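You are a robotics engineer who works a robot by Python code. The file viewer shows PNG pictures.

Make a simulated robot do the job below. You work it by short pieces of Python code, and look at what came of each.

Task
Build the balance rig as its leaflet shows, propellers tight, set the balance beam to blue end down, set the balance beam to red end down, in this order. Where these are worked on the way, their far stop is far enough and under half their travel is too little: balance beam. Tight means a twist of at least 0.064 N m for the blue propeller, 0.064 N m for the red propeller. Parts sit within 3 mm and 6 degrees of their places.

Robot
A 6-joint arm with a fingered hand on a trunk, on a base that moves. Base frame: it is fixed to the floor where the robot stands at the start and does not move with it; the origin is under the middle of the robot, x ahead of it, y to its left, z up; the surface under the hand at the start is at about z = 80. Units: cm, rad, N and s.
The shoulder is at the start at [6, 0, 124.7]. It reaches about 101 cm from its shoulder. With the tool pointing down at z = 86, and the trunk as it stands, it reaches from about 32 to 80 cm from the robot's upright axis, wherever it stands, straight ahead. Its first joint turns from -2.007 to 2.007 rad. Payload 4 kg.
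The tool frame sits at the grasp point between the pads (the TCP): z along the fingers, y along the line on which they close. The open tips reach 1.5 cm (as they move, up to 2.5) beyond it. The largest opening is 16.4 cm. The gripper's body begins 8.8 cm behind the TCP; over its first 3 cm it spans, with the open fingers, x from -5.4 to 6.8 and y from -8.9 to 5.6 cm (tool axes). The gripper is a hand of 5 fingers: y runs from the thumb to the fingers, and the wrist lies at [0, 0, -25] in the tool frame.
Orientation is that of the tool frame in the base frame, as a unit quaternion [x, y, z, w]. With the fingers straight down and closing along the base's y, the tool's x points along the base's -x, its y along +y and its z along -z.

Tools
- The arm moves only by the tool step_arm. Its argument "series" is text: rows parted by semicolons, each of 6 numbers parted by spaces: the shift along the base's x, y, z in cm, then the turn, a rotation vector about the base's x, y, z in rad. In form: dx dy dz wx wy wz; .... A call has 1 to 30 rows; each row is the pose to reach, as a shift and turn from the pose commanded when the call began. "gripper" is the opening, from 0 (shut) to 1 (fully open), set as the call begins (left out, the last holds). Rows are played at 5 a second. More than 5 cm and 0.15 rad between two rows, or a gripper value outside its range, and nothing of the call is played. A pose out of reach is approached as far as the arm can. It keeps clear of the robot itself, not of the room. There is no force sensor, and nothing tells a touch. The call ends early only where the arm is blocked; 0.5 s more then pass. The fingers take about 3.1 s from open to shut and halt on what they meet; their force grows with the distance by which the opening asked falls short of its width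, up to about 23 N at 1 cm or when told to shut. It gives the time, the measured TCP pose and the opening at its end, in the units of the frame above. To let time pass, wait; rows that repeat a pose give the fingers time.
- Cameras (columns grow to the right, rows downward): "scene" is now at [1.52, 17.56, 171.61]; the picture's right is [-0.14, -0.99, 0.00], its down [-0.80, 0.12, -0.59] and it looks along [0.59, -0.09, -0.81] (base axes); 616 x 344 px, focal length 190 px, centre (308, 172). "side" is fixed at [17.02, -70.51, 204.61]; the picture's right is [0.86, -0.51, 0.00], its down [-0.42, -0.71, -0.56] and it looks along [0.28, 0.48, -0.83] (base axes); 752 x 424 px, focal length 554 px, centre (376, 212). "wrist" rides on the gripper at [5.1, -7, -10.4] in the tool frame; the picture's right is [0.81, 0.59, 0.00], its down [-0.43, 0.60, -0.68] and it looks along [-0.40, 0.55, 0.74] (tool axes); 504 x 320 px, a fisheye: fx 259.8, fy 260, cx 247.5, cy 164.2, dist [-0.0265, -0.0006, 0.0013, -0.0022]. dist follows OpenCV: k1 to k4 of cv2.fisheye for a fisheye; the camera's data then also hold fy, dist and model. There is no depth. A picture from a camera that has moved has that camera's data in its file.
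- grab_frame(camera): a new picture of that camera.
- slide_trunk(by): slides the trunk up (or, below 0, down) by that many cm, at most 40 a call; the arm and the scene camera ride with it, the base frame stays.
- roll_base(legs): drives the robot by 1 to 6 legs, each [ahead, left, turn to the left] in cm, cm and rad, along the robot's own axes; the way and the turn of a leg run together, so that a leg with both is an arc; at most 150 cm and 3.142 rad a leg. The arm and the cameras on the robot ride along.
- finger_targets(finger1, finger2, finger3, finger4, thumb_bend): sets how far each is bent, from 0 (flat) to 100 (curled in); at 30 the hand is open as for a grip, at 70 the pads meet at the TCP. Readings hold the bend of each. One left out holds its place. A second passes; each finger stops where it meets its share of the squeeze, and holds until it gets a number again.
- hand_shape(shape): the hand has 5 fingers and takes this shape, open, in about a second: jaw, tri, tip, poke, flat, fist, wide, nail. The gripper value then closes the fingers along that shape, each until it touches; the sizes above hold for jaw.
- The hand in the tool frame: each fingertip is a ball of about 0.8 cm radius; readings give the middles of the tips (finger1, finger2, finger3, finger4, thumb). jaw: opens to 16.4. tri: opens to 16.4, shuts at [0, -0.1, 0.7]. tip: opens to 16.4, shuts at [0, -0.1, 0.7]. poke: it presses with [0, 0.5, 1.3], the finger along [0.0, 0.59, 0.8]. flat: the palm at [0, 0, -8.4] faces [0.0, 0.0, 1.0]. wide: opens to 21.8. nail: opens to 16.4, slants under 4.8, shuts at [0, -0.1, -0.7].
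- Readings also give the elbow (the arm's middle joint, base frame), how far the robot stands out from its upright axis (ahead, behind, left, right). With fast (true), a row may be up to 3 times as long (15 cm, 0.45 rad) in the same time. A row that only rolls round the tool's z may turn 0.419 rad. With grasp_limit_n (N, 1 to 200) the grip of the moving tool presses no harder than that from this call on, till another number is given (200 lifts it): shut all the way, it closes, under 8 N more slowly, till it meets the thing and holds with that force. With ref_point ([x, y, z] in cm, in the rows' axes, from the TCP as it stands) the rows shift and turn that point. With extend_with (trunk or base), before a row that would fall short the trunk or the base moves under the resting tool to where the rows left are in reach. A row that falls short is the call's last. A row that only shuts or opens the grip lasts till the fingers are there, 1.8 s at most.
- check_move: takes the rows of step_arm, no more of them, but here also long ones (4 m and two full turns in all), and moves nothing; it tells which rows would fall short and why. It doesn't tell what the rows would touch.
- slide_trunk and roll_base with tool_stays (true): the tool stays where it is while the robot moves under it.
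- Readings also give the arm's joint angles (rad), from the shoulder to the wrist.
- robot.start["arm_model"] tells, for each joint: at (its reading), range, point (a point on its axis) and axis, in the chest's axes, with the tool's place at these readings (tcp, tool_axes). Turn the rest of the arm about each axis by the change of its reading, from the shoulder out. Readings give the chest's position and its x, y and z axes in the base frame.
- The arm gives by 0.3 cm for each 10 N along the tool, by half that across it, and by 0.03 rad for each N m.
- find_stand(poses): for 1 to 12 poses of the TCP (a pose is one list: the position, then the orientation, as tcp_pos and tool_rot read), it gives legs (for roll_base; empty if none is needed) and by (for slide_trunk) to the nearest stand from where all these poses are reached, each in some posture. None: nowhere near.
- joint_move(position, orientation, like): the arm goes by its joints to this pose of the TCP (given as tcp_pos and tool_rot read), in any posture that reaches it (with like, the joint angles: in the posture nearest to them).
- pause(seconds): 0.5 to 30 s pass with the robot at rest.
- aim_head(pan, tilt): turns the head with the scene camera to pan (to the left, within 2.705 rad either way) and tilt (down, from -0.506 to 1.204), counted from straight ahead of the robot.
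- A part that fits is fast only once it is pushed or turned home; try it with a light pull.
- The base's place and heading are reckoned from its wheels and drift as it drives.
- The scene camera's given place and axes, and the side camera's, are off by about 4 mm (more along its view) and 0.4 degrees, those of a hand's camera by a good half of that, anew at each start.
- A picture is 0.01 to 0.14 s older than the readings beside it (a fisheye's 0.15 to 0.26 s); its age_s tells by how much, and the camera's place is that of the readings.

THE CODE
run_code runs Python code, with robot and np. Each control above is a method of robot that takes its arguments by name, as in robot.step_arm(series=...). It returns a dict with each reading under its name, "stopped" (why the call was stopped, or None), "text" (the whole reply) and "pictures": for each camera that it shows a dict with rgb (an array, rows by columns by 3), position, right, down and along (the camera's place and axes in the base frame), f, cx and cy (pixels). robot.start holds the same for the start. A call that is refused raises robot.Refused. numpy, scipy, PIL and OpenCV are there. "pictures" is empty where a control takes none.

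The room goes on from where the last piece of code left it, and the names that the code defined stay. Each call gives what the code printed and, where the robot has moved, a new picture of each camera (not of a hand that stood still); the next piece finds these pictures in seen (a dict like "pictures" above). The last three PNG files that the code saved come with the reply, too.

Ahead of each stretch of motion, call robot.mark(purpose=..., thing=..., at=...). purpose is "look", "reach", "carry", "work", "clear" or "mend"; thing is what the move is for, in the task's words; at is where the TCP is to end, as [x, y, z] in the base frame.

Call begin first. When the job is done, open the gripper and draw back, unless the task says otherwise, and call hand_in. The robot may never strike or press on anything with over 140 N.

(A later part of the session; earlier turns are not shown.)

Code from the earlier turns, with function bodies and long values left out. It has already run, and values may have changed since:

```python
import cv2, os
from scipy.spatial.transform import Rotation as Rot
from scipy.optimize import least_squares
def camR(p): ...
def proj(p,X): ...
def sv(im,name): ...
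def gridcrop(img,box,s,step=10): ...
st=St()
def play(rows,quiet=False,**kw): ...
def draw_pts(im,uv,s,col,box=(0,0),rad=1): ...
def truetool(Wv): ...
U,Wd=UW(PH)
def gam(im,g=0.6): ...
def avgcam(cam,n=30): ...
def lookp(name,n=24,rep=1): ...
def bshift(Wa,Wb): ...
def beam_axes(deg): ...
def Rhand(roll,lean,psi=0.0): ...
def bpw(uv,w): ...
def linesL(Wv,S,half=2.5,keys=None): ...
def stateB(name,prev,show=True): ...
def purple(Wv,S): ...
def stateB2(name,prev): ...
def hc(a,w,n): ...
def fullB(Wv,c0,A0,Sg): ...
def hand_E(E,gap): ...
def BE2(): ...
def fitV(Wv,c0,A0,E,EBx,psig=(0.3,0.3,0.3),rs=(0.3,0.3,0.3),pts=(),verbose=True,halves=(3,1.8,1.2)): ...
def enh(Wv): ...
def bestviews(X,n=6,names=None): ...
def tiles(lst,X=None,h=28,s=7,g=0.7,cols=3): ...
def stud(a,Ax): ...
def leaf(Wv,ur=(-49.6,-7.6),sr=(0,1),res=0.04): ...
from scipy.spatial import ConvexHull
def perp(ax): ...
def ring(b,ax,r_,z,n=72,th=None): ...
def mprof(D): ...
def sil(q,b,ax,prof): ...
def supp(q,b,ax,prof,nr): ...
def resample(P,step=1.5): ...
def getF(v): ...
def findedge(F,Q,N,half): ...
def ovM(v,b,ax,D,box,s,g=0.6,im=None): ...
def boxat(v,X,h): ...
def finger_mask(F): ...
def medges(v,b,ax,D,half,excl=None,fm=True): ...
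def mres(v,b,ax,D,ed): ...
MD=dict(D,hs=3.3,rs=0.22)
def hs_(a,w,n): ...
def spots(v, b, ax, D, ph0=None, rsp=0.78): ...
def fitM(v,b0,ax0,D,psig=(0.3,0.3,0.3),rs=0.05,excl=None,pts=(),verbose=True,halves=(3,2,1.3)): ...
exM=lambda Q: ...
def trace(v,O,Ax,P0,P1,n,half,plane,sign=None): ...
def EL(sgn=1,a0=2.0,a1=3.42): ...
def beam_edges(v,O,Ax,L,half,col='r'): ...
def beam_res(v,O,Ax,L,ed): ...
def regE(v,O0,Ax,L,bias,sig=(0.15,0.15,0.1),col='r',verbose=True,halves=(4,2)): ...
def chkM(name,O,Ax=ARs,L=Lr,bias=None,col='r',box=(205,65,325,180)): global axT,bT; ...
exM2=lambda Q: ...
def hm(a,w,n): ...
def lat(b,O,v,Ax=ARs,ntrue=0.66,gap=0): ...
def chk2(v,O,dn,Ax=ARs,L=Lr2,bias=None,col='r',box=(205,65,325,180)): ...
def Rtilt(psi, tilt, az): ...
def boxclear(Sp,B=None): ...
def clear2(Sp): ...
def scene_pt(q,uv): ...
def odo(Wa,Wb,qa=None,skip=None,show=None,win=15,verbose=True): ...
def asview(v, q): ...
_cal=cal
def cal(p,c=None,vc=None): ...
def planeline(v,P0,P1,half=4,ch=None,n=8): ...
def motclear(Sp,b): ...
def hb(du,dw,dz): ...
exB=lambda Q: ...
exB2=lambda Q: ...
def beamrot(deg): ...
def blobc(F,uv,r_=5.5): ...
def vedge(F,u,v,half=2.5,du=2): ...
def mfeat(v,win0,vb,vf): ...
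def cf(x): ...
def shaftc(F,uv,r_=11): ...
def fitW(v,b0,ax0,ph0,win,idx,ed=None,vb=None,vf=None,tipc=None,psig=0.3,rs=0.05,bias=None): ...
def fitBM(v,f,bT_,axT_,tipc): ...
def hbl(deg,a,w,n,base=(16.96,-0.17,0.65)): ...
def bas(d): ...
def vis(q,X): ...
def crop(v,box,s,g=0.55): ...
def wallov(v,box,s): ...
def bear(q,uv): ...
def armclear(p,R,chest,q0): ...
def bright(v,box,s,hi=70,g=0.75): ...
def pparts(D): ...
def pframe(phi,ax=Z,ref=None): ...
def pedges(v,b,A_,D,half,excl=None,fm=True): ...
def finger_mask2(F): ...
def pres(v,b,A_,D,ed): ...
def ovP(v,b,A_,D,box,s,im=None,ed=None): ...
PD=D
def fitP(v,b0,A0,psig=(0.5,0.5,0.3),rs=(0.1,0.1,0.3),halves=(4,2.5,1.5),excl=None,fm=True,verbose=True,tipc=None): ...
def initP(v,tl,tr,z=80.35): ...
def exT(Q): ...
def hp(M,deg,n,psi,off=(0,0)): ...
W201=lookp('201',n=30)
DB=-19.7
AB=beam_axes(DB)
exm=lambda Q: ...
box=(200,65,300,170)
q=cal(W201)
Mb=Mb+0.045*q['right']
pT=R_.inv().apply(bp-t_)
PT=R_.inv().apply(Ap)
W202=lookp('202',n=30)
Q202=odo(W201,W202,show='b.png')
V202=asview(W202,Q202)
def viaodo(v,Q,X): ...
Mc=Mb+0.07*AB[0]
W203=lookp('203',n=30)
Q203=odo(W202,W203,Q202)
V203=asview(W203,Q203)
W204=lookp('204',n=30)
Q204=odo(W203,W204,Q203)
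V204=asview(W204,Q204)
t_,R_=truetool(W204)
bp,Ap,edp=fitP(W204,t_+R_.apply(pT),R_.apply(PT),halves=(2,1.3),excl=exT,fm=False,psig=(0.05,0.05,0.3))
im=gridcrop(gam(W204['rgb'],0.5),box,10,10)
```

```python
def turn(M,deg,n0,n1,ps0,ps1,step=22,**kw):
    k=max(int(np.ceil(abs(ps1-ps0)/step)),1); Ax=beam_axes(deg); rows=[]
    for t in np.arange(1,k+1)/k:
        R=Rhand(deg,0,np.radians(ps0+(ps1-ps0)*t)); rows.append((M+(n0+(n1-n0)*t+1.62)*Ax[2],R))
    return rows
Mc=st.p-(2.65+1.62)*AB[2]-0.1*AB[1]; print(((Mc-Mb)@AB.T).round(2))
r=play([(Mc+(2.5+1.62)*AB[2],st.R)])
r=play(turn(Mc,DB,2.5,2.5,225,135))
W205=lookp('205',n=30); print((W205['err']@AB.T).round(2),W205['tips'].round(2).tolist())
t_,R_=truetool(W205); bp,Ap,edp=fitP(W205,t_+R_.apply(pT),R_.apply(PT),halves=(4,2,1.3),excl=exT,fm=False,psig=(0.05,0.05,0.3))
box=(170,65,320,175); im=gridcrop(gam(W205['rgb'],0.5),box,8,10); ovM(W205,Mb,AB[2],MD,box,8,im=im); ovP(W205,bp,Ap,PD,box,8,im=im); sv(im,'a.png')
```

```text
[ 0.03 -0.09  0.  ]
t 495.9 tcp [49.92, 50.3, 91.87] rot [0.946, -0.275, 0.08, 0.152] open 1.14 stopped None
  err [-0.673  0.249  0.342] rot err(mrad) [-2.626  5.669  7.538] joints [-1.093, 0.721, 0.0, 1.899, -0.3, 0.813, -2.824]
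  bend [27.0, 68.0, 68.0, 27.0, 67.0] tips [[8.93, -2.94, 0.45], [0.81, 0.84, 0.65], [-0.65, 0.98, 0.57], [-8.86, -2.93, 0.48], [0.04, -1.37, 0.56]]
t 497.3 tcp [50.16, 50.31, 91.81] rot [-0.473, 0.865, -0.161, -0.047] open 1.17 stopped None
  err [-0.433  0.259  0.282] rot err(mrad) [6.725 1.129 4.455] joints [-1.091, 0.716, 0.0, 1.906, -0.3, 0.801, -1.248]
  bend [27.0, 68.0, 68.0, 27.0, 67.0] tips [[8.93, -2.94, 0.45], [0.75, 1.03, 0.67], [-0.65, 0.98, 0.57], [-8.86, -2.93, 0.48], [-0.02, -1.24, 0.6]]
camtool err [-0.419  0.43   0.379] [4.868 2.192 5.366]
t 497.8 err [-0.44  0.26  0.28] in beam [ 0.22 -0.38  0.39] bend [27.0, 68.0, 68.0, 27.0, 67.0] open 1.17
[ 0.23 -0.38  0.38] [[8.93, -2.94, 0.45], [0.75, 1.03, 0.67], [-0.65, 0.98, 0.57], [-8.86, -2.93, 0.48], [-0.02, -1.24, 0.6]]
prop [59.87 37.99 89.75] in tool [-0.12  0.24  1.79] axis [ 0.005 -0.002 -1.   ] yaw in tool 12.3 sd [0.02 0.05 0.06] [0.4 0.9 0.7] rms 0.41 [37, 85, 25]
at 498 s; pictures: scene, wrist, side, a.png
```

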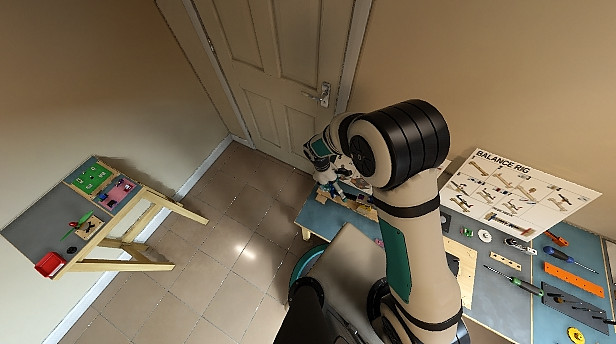

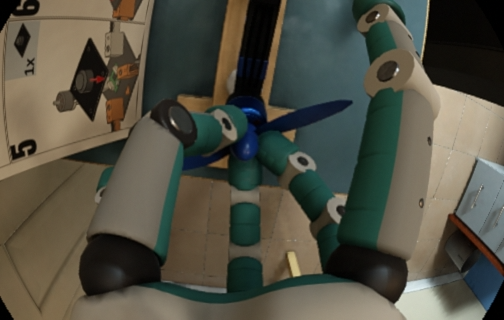

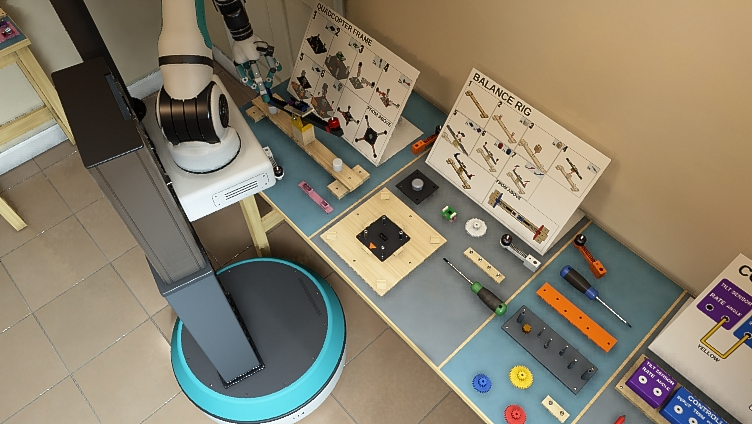

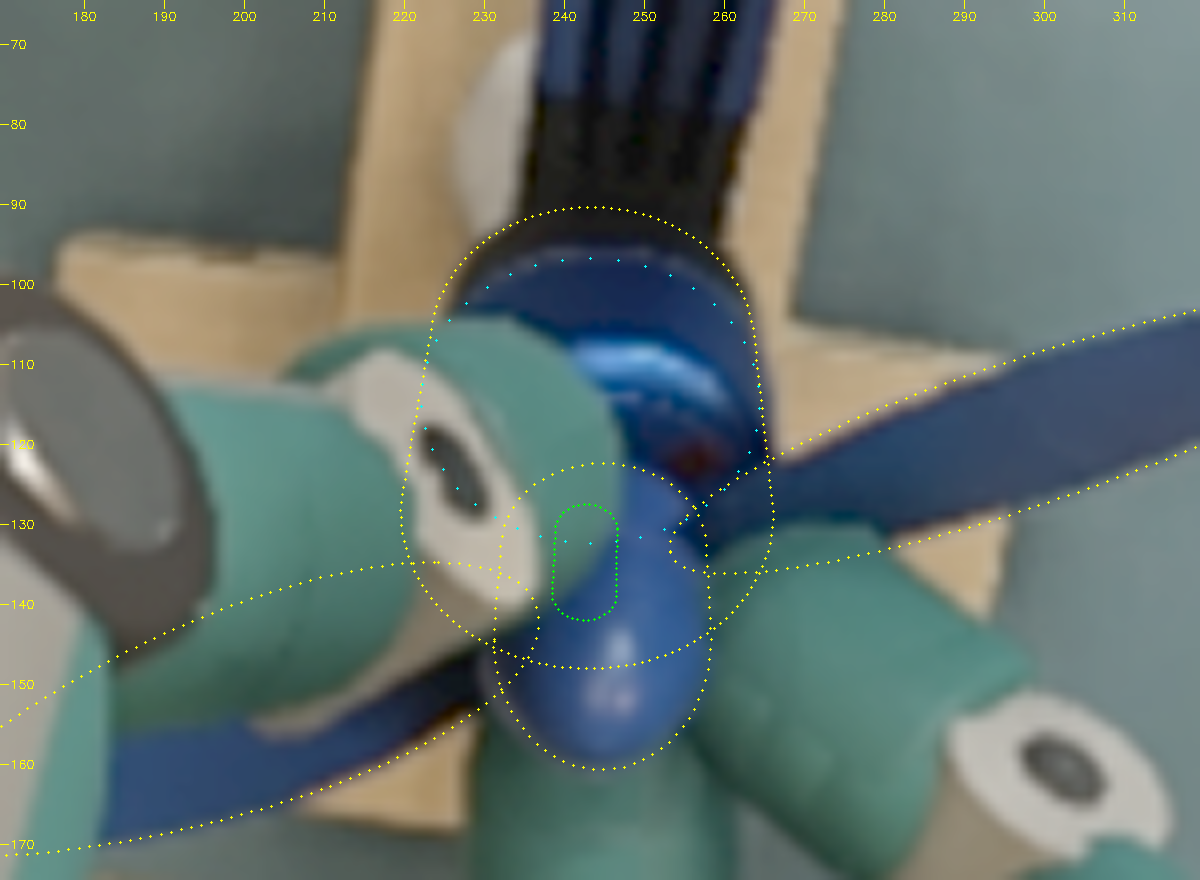

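```python
def coax(v,M0,ax,h0=2.95,yaw0=None,show=True,exl=None,halves=(3,2,1.3),zp=1.62,thumb=True,A0=None):
    t_,R_=truetool(v); q=cal(v); A0=R_.apply(PT) if A0 is None else A0; A0=pframe(0,ax,A0[0]); e1,e2=perp(ax); B0=np.array([e1,e2,ax]); x=np.zeros(7)
    zt=(M0+h0*ax-t_)@-ax; M0=M0+(zt-zp)*ax if zp is not None else M0
    def un(x):
        M=M0+x[:3]@B0; A_=Rot.from_rotvec(x[4]*ax+x[5]*e1+x[6]*e2).apply(A0); return M,M+(h0+x[3])*ax,A_
    ex0=exT if thumb else (lambda Q:np.zeros(len(Q),bool)); ex1=(lambda Q:ex0(Q)|exl(Q)) if exl else ex0
    for half in halves:
        M,b,A_=un(x); edp=pedges(v,b,A_,PD,half,ex1,False)
        H=[proj(q,b+p@A_) for p in pparts(PD)]; H=[p[ConvexHull(p).vertices].astype(np.float32) for p in H]
        exm_=lambda Q:ex1(Q)|np.array([max(cv2.pointPolygonTest(h,(float(a),float(b_)),True) for h in H)>-2 for a,b_ in Q])|(Q[:,1]>126)
        edm=medges(v,M,ax,MD,half,exm_,fm=False)
        def f(x):
            M,b,A_=un(x); return np.r_[pres(v,b,A_,PD,edp)/0.45,mres(v,M,ax,MD,edm)/0.3,x[:2]/0.3,(x[2]+x[3])/(0.05 if zp is not None else 1),x[2]/(1 if zp is not None else 0.05),x[5:]/0.02]
        s_=least_squares(f,x,loss='soft_l1'); x=s_.x
    M,b,A_=un(x); AT_=R_.inv().apply(A_); sd=np.sqrt(np.diag(np.linalg.inv(s_.jac.T@s_.jac)))
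    Ax=np.array([np.cross(ax,Wd)/np.linalg.norm(np.cross(ax,Wd)),Wd,ax]); Ax[0]*=np.sign(Ax[0]@U)
    yw=np.degrees(np.arctan2(A_[0]@Ax[1],A_[0]@Ax[0]))%180
    print('h %.3f +-%.3f  yaw in tool %.1f  yaw on beam (cw) %.1f'%(h0+x[3],sd[3],np.degrees(np.arctan2(AT_[0,1],AT_[0,0])),yw),'prop in tool',R_.inv().apply(b-t_).round(2),'tilt',np.degrees(x[5:]).round(1),'n',len(edm['E']),len(edm['E2']))
    if show:
        box=(170,60,330,180); im=gridcrop(gam(v['rgb'],0.5),box,7,10); ovM(v,M,ax,MD,box,7,im=im); ovP(v,b,A_,PD,box,7,im=im); draw_pts(im,edm['E'],7,(255,0,255),box,2); draw_pts(im,edm['E2'],7,(255,0,255),box,2); sv(im,'a.png')
    return M,b,A_,h0+x[3]
for v in (W202,W203,W204,W205): o=coax(v,Mb,AB[2],h0=3.75 if v is W202 else 2.95)
```

```text
h 3.804 +-0.041  yaw in tool 13.3  yaw on beam (cw) 147.7 prop in tool [-0.02 -0.15  1.45] tilt [ 2.  -3.8] n 35 8
h 3.133 +-0.032  yaw in tool 10.5  yaw on beam (cw) 145.0 prop in tool [-0.02 -0.01  1.64] tilt [-0.3 -0.6] n 29 8
h 3.111 +-0.038  yaw in tool 10.6  yaw on beam (cw) 145.1 prop in tool [0.01 0.04 1.59] tilt [-0.5  1.5] n 30 8
h 2.946 +-0.040  yaw in tool 10.4  yaw on beam (cw) 55.1 prop in tool [-0.01  0.02  1.57] tilt [-0.3 -0.2] n 28 8
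at 498 s; pictures: a.png
```

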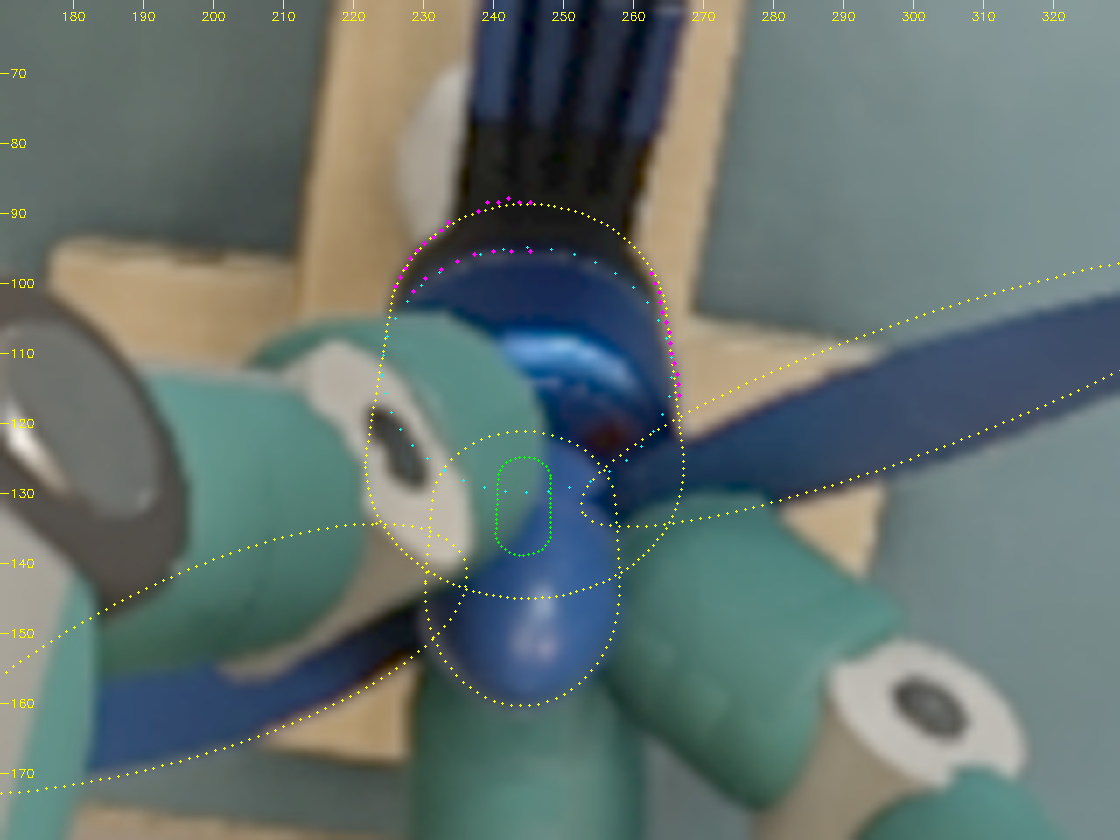

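```python
def chkP(name,M,ax,h0,**kw):
    global PT
    v=lookp(name,n=30); t_,R_=truetool(v); print('  err in beam',(v['err']@np.array([np.cross(ax,Wd)*-np.sign(np.cross(ax,Wd)@-U),Wd,ax]).T).round(2),'tips',v['tips'][[1,2,4]].round(2).tolist())
    b,A_,_=fitP(v,t_+R_.apply(pT),R_.apply(PT),halves=(5,3,2,1.3),excl=exT,fm=False,psig=(0.2,0.2,0.01),rs=(0.03,0.03,0.3)); o=coax(v,M,ax,h0=h0,A0=A_,halves=(2.5,1.8,1.3),**kw); PT=R_.inv().apply(o[2]); return v,o
t_,R_=truetool(W205); o=coax(W205,Mb,AB[2],h0=2.95,A0=Ap,halves=(2,1.3)); PT=R_.inv().apply(o[2])
r=play(turn(Mc,DB,2.5,2.45,135,45))
W206,o=chkP('206',Mb,AB[2],2.9)
```

```text
h 2.773 +-0.046  yaw in tool 9.6  yaw on beam (cw) 54.3 prop in tool [ 0.02 -0.03  1.59] tilt [0.2 3.2] n 28 7
t 499.2 tcp [50.19, 50.33, 91.77] rot [0.274, 0.946, -0.151, 0.083] open 1.2 stopped None
  err [-0.407  0.295  0.289] rot err(mrad) [-2.574 -0.258 10.494] joints [-1.093, 0.721, 0.0, 1.899, -0.305, 0.81, 0.323]
  bend [27.0, 68.0, 68.0, 27.0, 67.0] tips [[8.93, -2.94, 0.45], [0.81, 1.02, 0.52], [-0.65, 0.98, 0.57], [-8.86, -2.93, 0.48], [0.0, -1.17, 0.45]]
camtool err [-0.354  0.388  0.289] [0.521 3.346 8.032]
t 499.7 err [-0.42  0.31  0.29] in beam [ 0.26 -0.34  0.41] bend [27.0, 68.0, 68.0, 27.0, 67.0] open 1.2
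  err in beam [ 0.27 -0.34  0.4 ] tips [[0.81, 1.02, 0.52], [-0.65, 0.98, 0.57], [0.0, -1.17, 0.45]]
prop [60.11 37.83 89.92] in tool [-0.08  0.15  1.63] axis [ 0.036  0.017 -0.999] yaw in tool 12.6 sd [0.01 0.01 0.01] [0.4 0.7 0.5] rms 0.41 [34, 89, 25]
h 3.178 +-0.043  yaw in tool 11.2  yaw on beam (cw) 145.7 prop in tool [-0.08  0.23  1.73] tilt [0.1 0.4] n 27 8
at 500 s; pictures: scene, wrist, side, a.png
```

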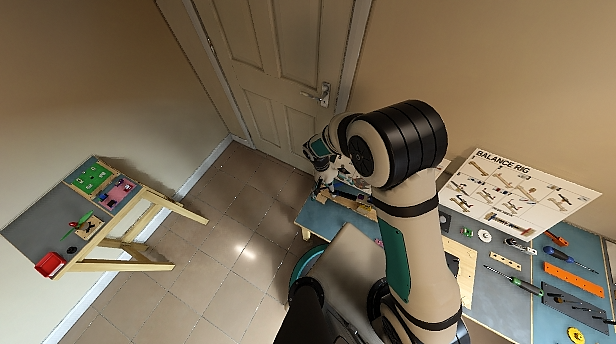

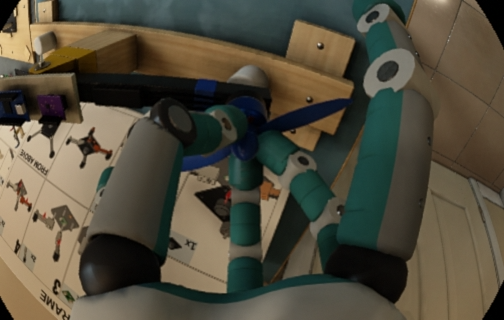

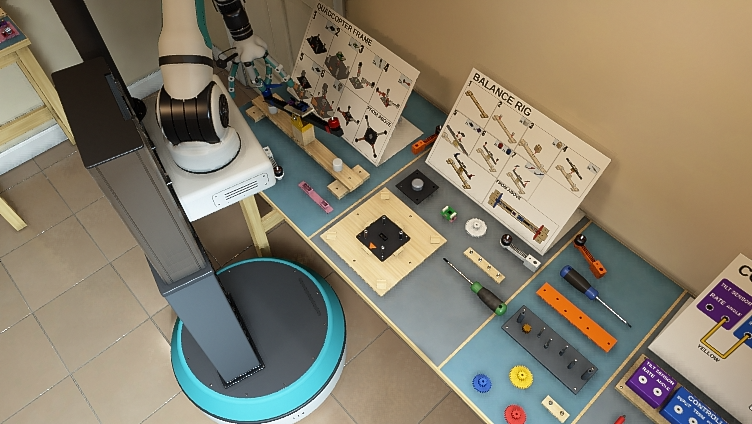

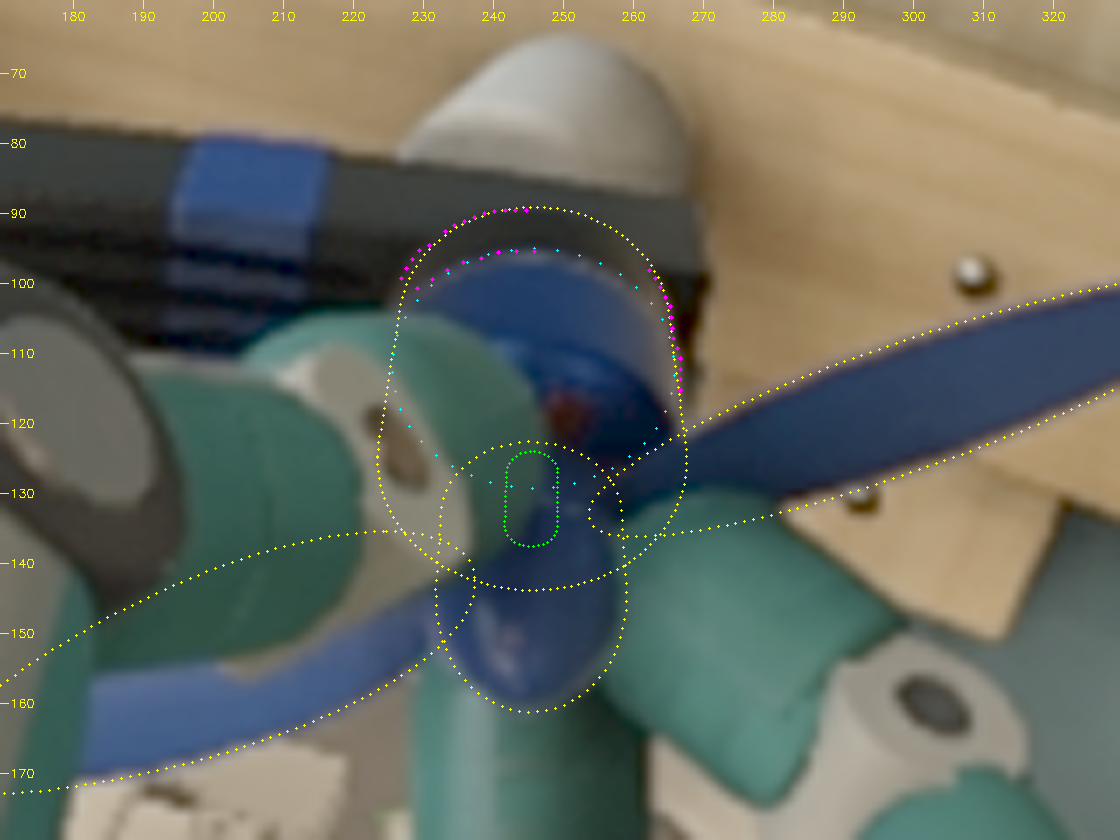

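```python
r=play(turn(Mc,DB,2.45,2.42,45,-30))
W207,o=chkP('207',Mb,AB[2],3.0)
def apex(v):
    F=v['F']; out=[]
    for u0,v0,sg in ((245,95,1),(244.5,160.5,-1)):
        Q=np.array([[u0+k,v0] for k in np.linspace(-3,3,7)]); E,g,ok=findedge(F,Q,np.tile([0,-1.],(7,1)),3); out.append(np.median(E[:,1]))
    return np.round(out+[out[1]-out[0]],2)
print([apex(v).tolist() for v in (W203,W204,W205,W206,W207)])
sv(np.hstack([gridcrop(gam(v['rgb'],0.45),(220,80,272,170),6,10) for v in (W204,W205,W206,W207)]),'b.png')
```

```text
t 501.2 tcp [50.19, 50.3, 91.76] rot [0.796, 0.581, -0.07, 0.156] open 1.16 stopped None
  err [-0.409  0.275  0.307] rot err(mrad) [-0.121  1.732  2.528] joints [-1.093, 0.721, 0.0, 1.901, -0.304, 0.808, 1.637]
  bend [27.0, 68.0, 68.0, 27.0, 67.0] tips [[8.93, -2.94, 0.45], [0.72, 0.99, 0.56], [-0.65, 0.98, 0.57], [-8.86, -2.93, 0.48], [-0.03, -1.19, 0.59]]
camtool err [-0.453  0.274  0.477] [ 2.618 -2.007  4.143]
t 501.7 err [-0.41  0.28  0.31] in beam [ 0.22 -0.34  0.41] bend [27.0, 68.0, 68.0, 27.0, 67.0] open 1.16
  err in beam [ 0.23 -0.34  0.41] tips [[0.72, 0.99, 0.56], [-0.65, 0.98, 0.57], [-0.03, -1.19, 0.59]]
prop [60.07 37.69 89.95] in tool [-0.02  0.14  1.63] axis [-0.018  0.009 -1.   ] yaw in tool 11.4 sd [0.01 0.01 0.01] [0.4 0.5 0.4] rms 0.32 [33, 91, 21]
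h 3.069 +-0.029  yaw in tool 11.6  yaw on beam (cw) 41.4 prop in tool [-0.05  0.14  1.64] tilt [-0.1 -1.1] n 28 8
[[93.1, 159.0, 65.9], [94.3, 159.7, 65.4], [95.5, 160.2, 64.7], [95.4, 160.1, 64.7], [95.4, 161.0, 65.6]]
at 502 s; pictures: scene, wrist, side, a.png, b.png
```

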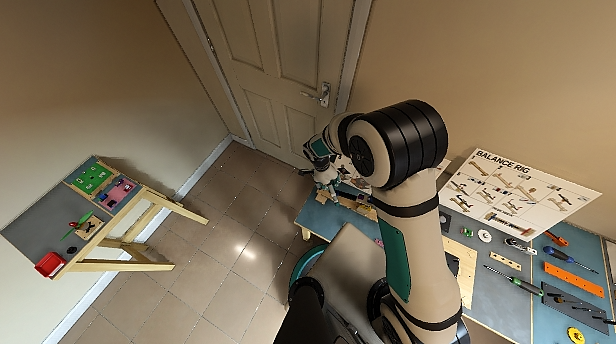

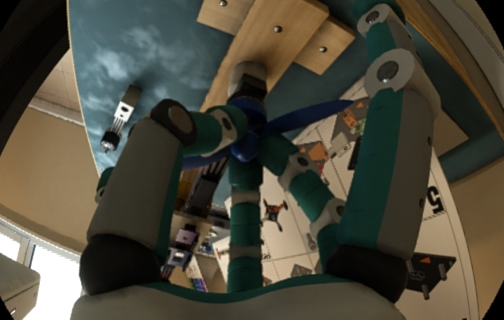

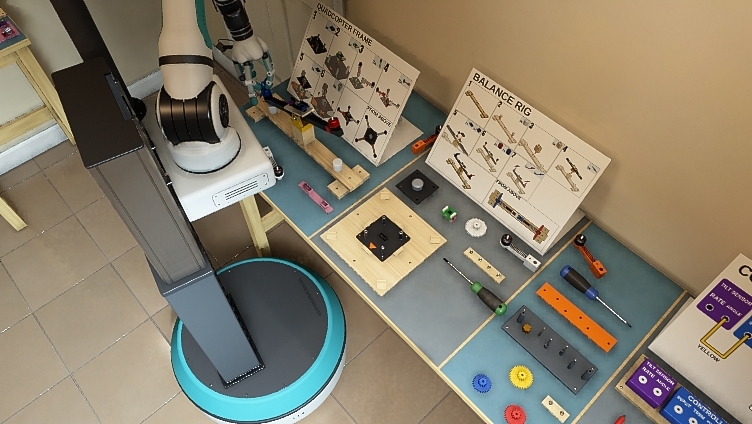

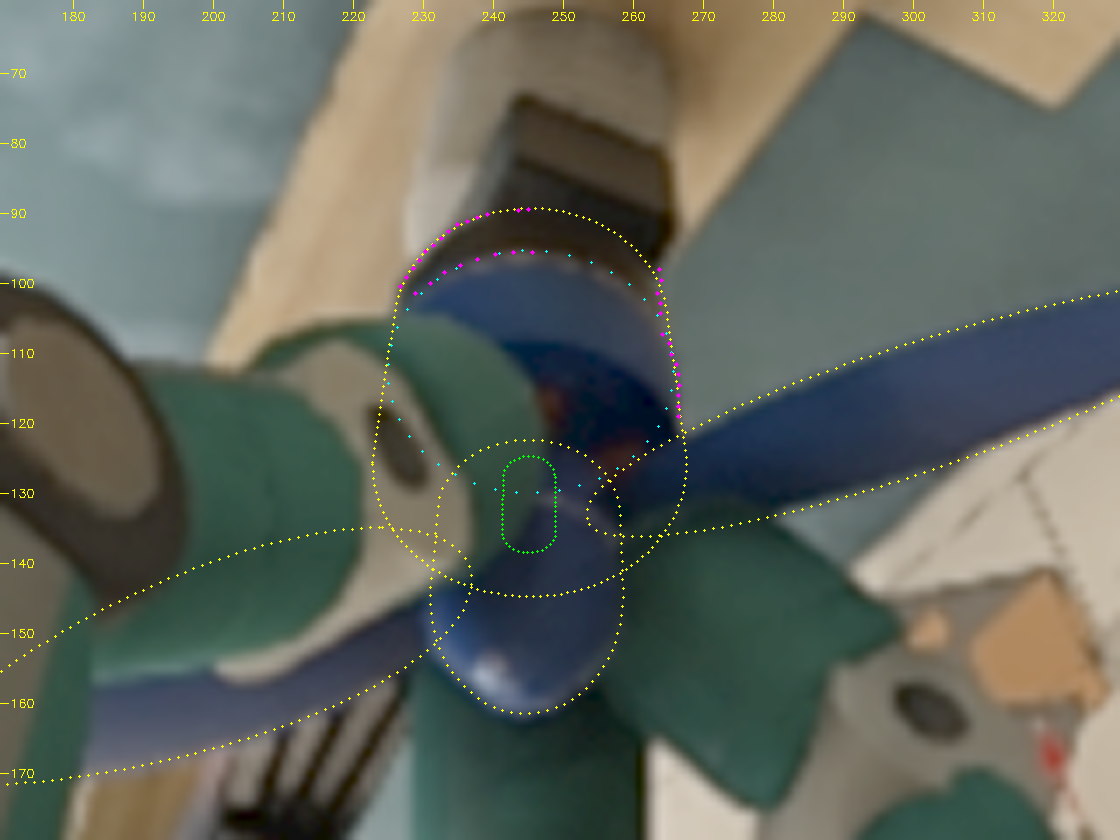

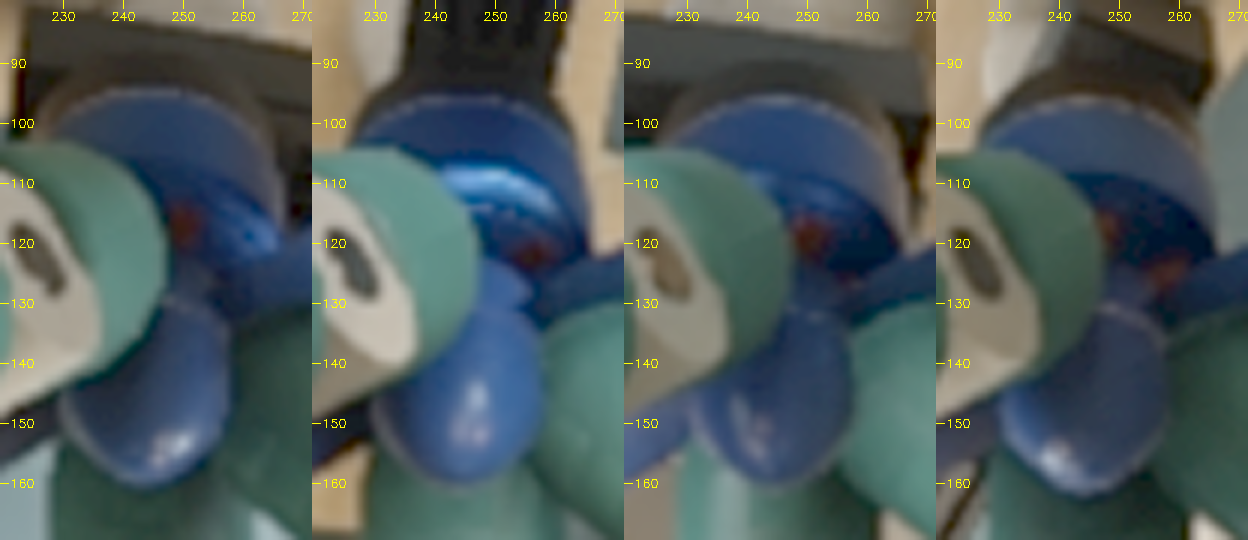

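```python
r=play(turn(Mc,DB,2.42,2.38,-30,-105))
W208,o=chkP('208',Mb,AB[2],3.0)
print([apex(v).tolist() for v in (W203,W204,W205,W206,W207,W208)])
sv(np.hstack([gridcrop(gam(v['rgb'],0.45),(220,80,272,170),8,10) for v in (W204,W207,W208)]),'b.png')
```

```text
t 503.0 tcp [50.23, 50.15, 91.75] rot [0.985, -0.022, 0.039, 0.167] open 1.15 stopped None
  err [-0.372  0.138  0.335] rot err(mrad) [-1.526  3.143  5.547] joints [-1.091, 0.723, 0.0, 1.899, -0.302, 0.81, 2.939]
  bend [27.0, 68.0, 68.0, 27.0, 67.0] tips [[8.93, -2.94, 0.45], [0.72, 0.99, 0.56], [-0.65, 0.98, 0.57], [-8.86, -2.93, 0.48], [0.04, -1.31, 0.61]]
camtool err [-0.473  0.352  0.479] [-1.741  2.03   7.404]
t 503.5 err [-0.38  0.14  0.34] in beam [ 0.08 -0.35  0.4 ] bend [27.0, 68.0, 68.0, 27.0, 67.0] open 1.15
  err in beam [ 0.09 -0.34  0.4 ] tips [[0.72, 0.99, 0.56], [-0.65, 0.98, 0.57], [0.04, -1.31, 0.61]]
prop [59.88 37.63 89.93] in tool [-0.04  0.15  1.62] axis [-0.024 -0.02  -1.   ] yaw in tool 11.6 sd [0.01 0.01 0.01] [0.4 0.5 0.4] rms 0.35 [37, 88, 24]
h 3.019 +-0.036  yaw in tool 10.4  yaw on beam (cw) 114.9 prop in tool [0.01 0.1  1.57] tilt [-1.  3.] n 27 9
[[93.1, 159.0, 65.9], [94.3, 159.7, 65.4], [95.5, 160.2, 64.7], [95.4, 160.1, 64.7], [95.4, 161.0, 65.6], [95.5, 159.8, 64.3]]
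at 503 s; pictures: scene, wrist, side, a.png, b.png
```

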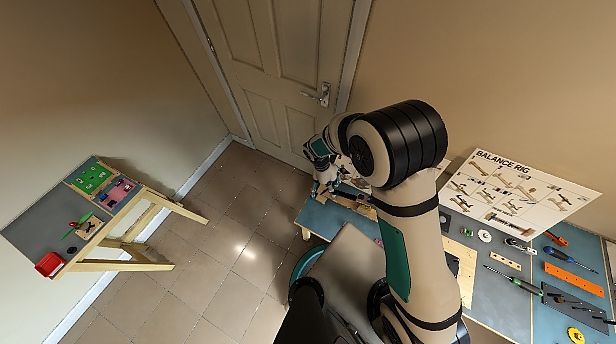

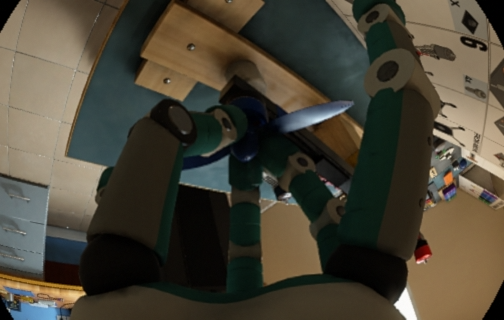

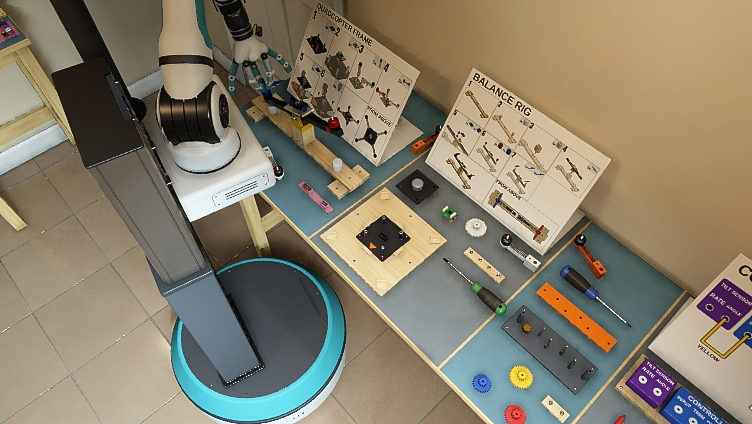

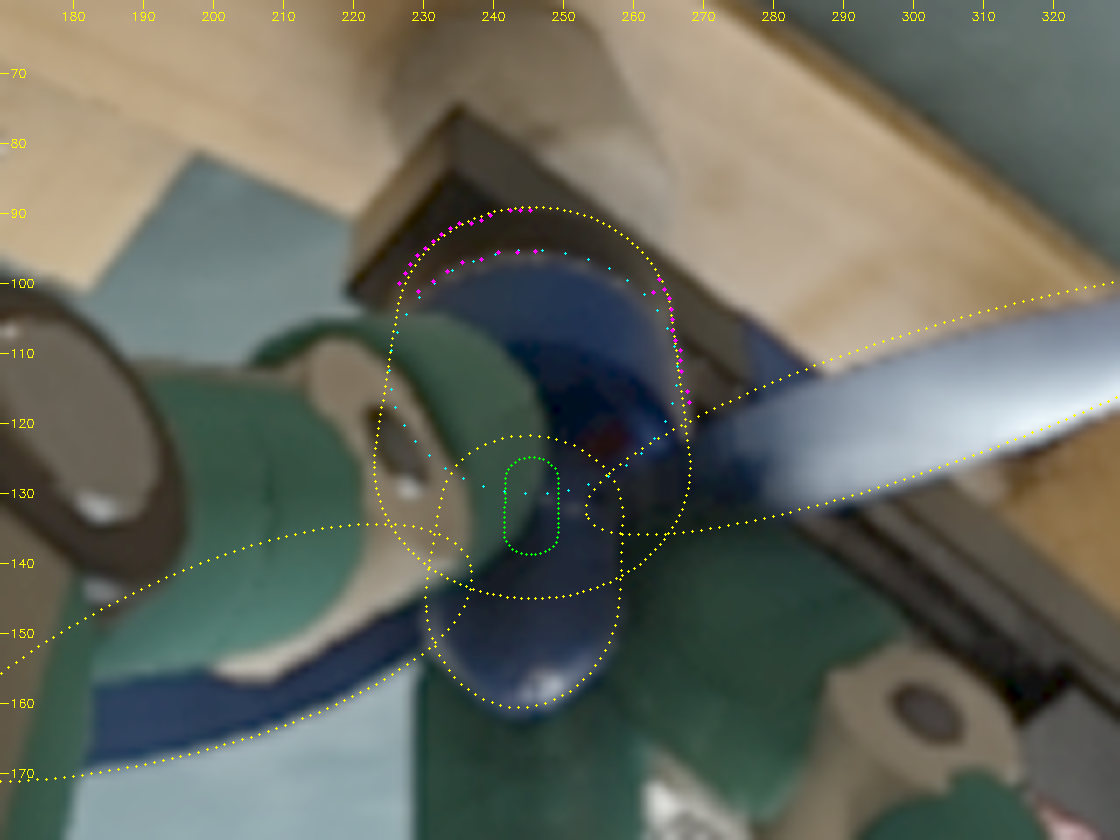

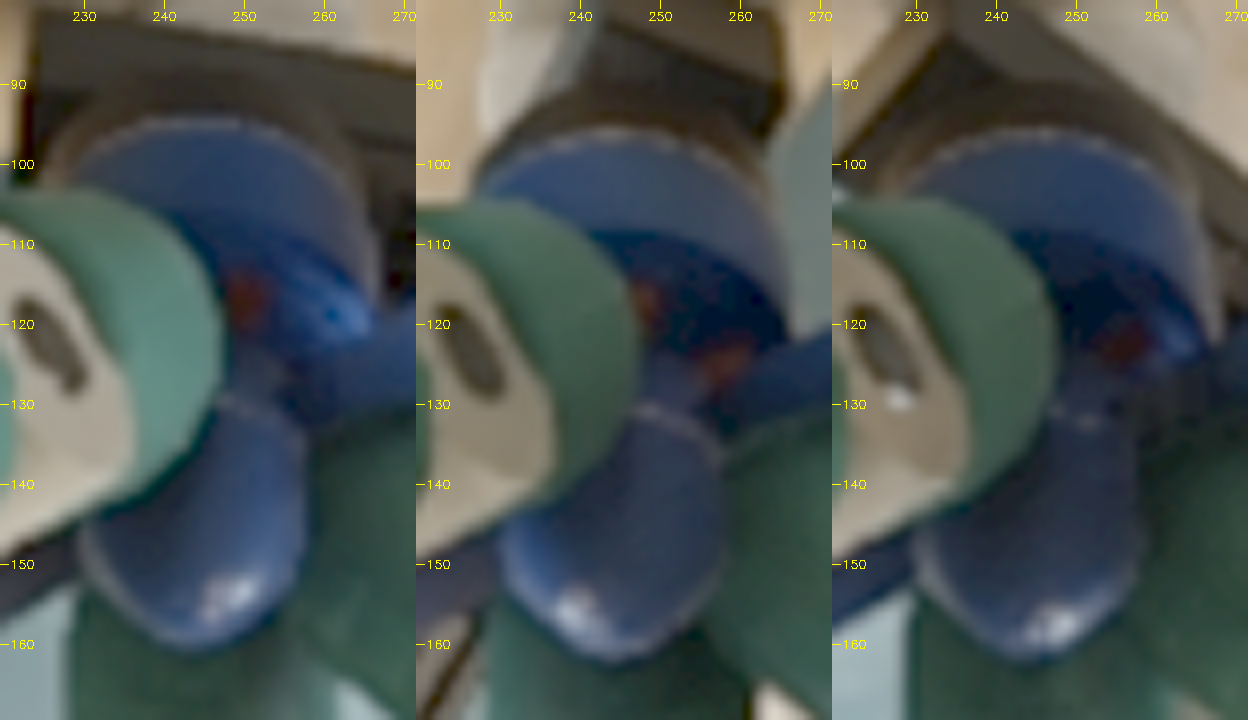

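```python
r=play(turn(Mc,DB,2.38,2.36,-105,5))
W209,o=chkP('209',Mb,AB[2],3.0)
print([apex(v).tolist() for v in (W206,W207,W208,W209)])
sv(np.hstack([gridcrop(gam(v['rgb'],0.45),(220,80,272,170),8,10) for v in (W207,W208,W209)]),'b.png')
```

```text
t 504.8 tcp [50.22, 50.2, 91.77] rot [0.583, 0.795, -0.112, 0.127] open 1.16 stopped None
  err [-0.383  0.195  0.374] rot err(mrad) [3.355 1.654 6.876] joints [-1.093, 0.719, 0.0, 1.902, -0.304, 0.806, 1.023]
  bend [27.0, 68.0, 68.0, 27.0, 67.0] tips [[8.93, -2.94, 0.45], [0.7, 1.12, 0.59], [-0.65, 0.98, 0.57], [-8.86, -2.93, 0.48], [0.03, -1.18, 0.6]]
camtool err [-0.384  0.291  0.558] [2.172 2.891 5.39 ]
t 505.3 err [-0.5   0.29  0.34] in beam [ 0.25 -0.43  0.46] bend [27.0, 68.0, 68.0, 27.0, 67.0] open 1.16
  err in beam [ 0.25 -0.43  0.46] tips [[0.7, 1.12, 0.59], [-0.65, 0.98, 0.57], [0.03, -1.18, 0.6]]
prop [60.13 37.89 89.84] in tool [0.12 0.18 1.6 ] axis [ 0.003 -0.117 -0.993] yaw in tool 13.2 sd [0.01 0.01 0.01] [0.6 0.7 0.5] rms 0.35 [25, 63, 25]
h 3.117 +-0.030  yaw in tool 14.3  yaw on beam (cw) 9.0 prop in tool [-0.09  0.16  1.64] tilt [ 0.8 -1. ] n 28 7
[[95.4, 160.1, 64.7], [95.4, 161.0, 65.6], [95.5, 159.8, 64.3], [95.5, 160.9, 65.4]]
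at 505 s; pictures: scene, wrist, side, a.png, b.png
```

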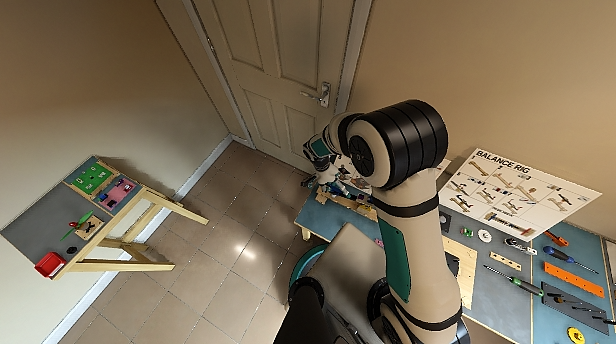

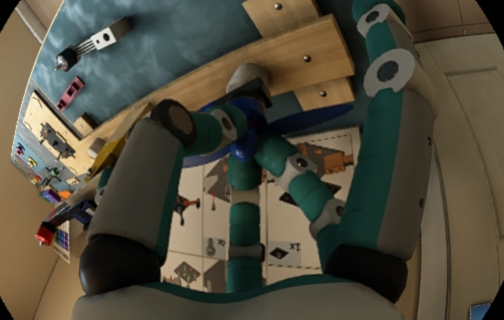

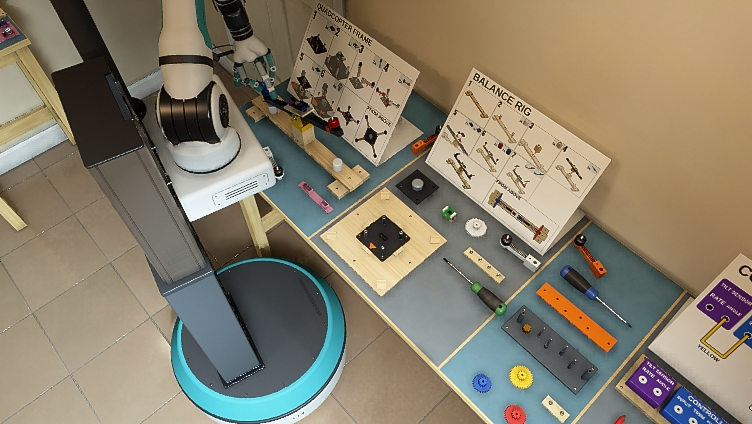

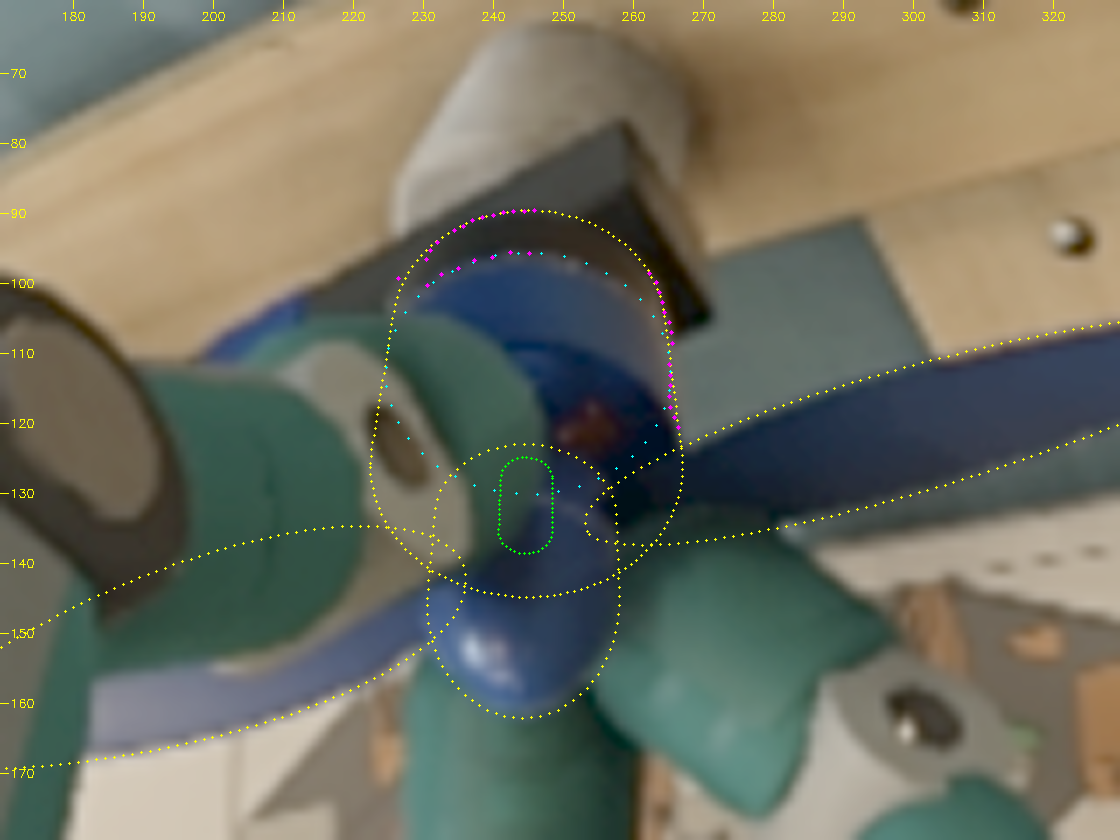

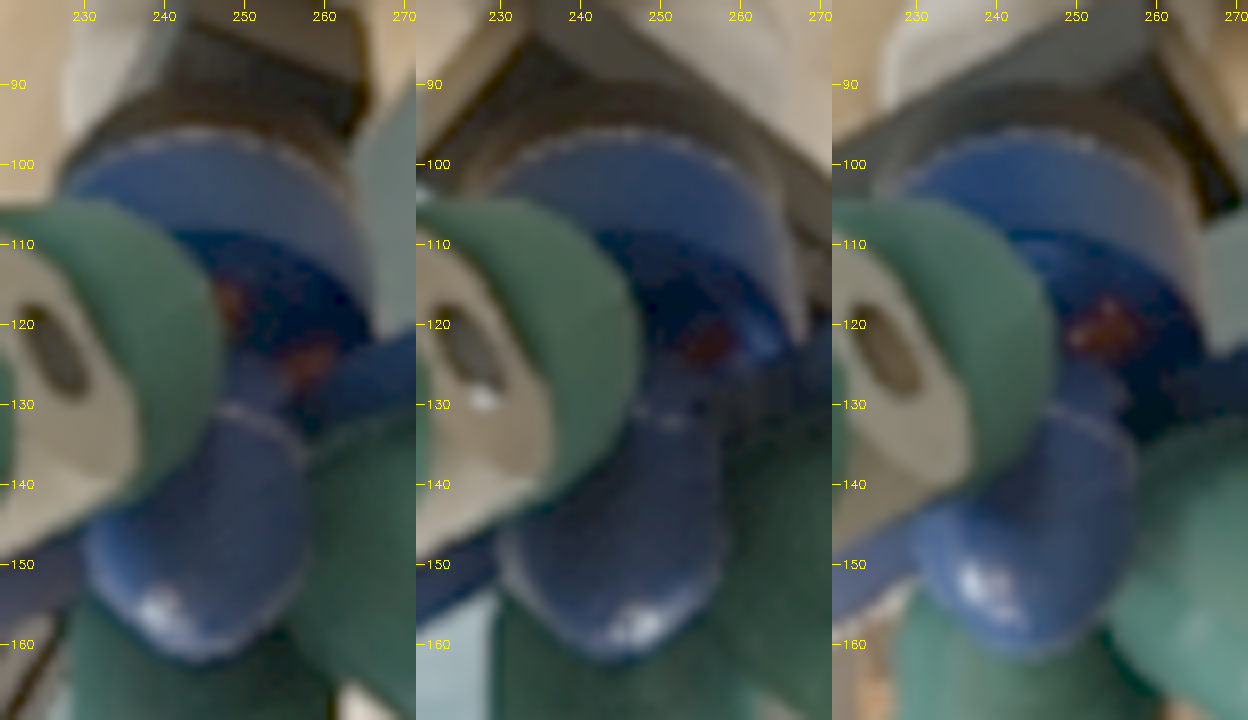

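```python
import inspect
v=avgcam('wrist',12)
from PIL import Image
Image.fromarray(gam(v['rgb'],0.55)).resize((1260,800),Image.BICUBIC).save('a.png')
s=avgcam('side',8); Image.fromarray(s['rgb']).resize((1504,848),Image.BICUBIC).save('b.png')
s2=avgcam('scene',8); Image.fromarray(s2['rgb']).resize((1232,688),Image.BICUBIC).save('c.png')
```

```text
at 505 s; pictures: a.png, b.png, c.png
```

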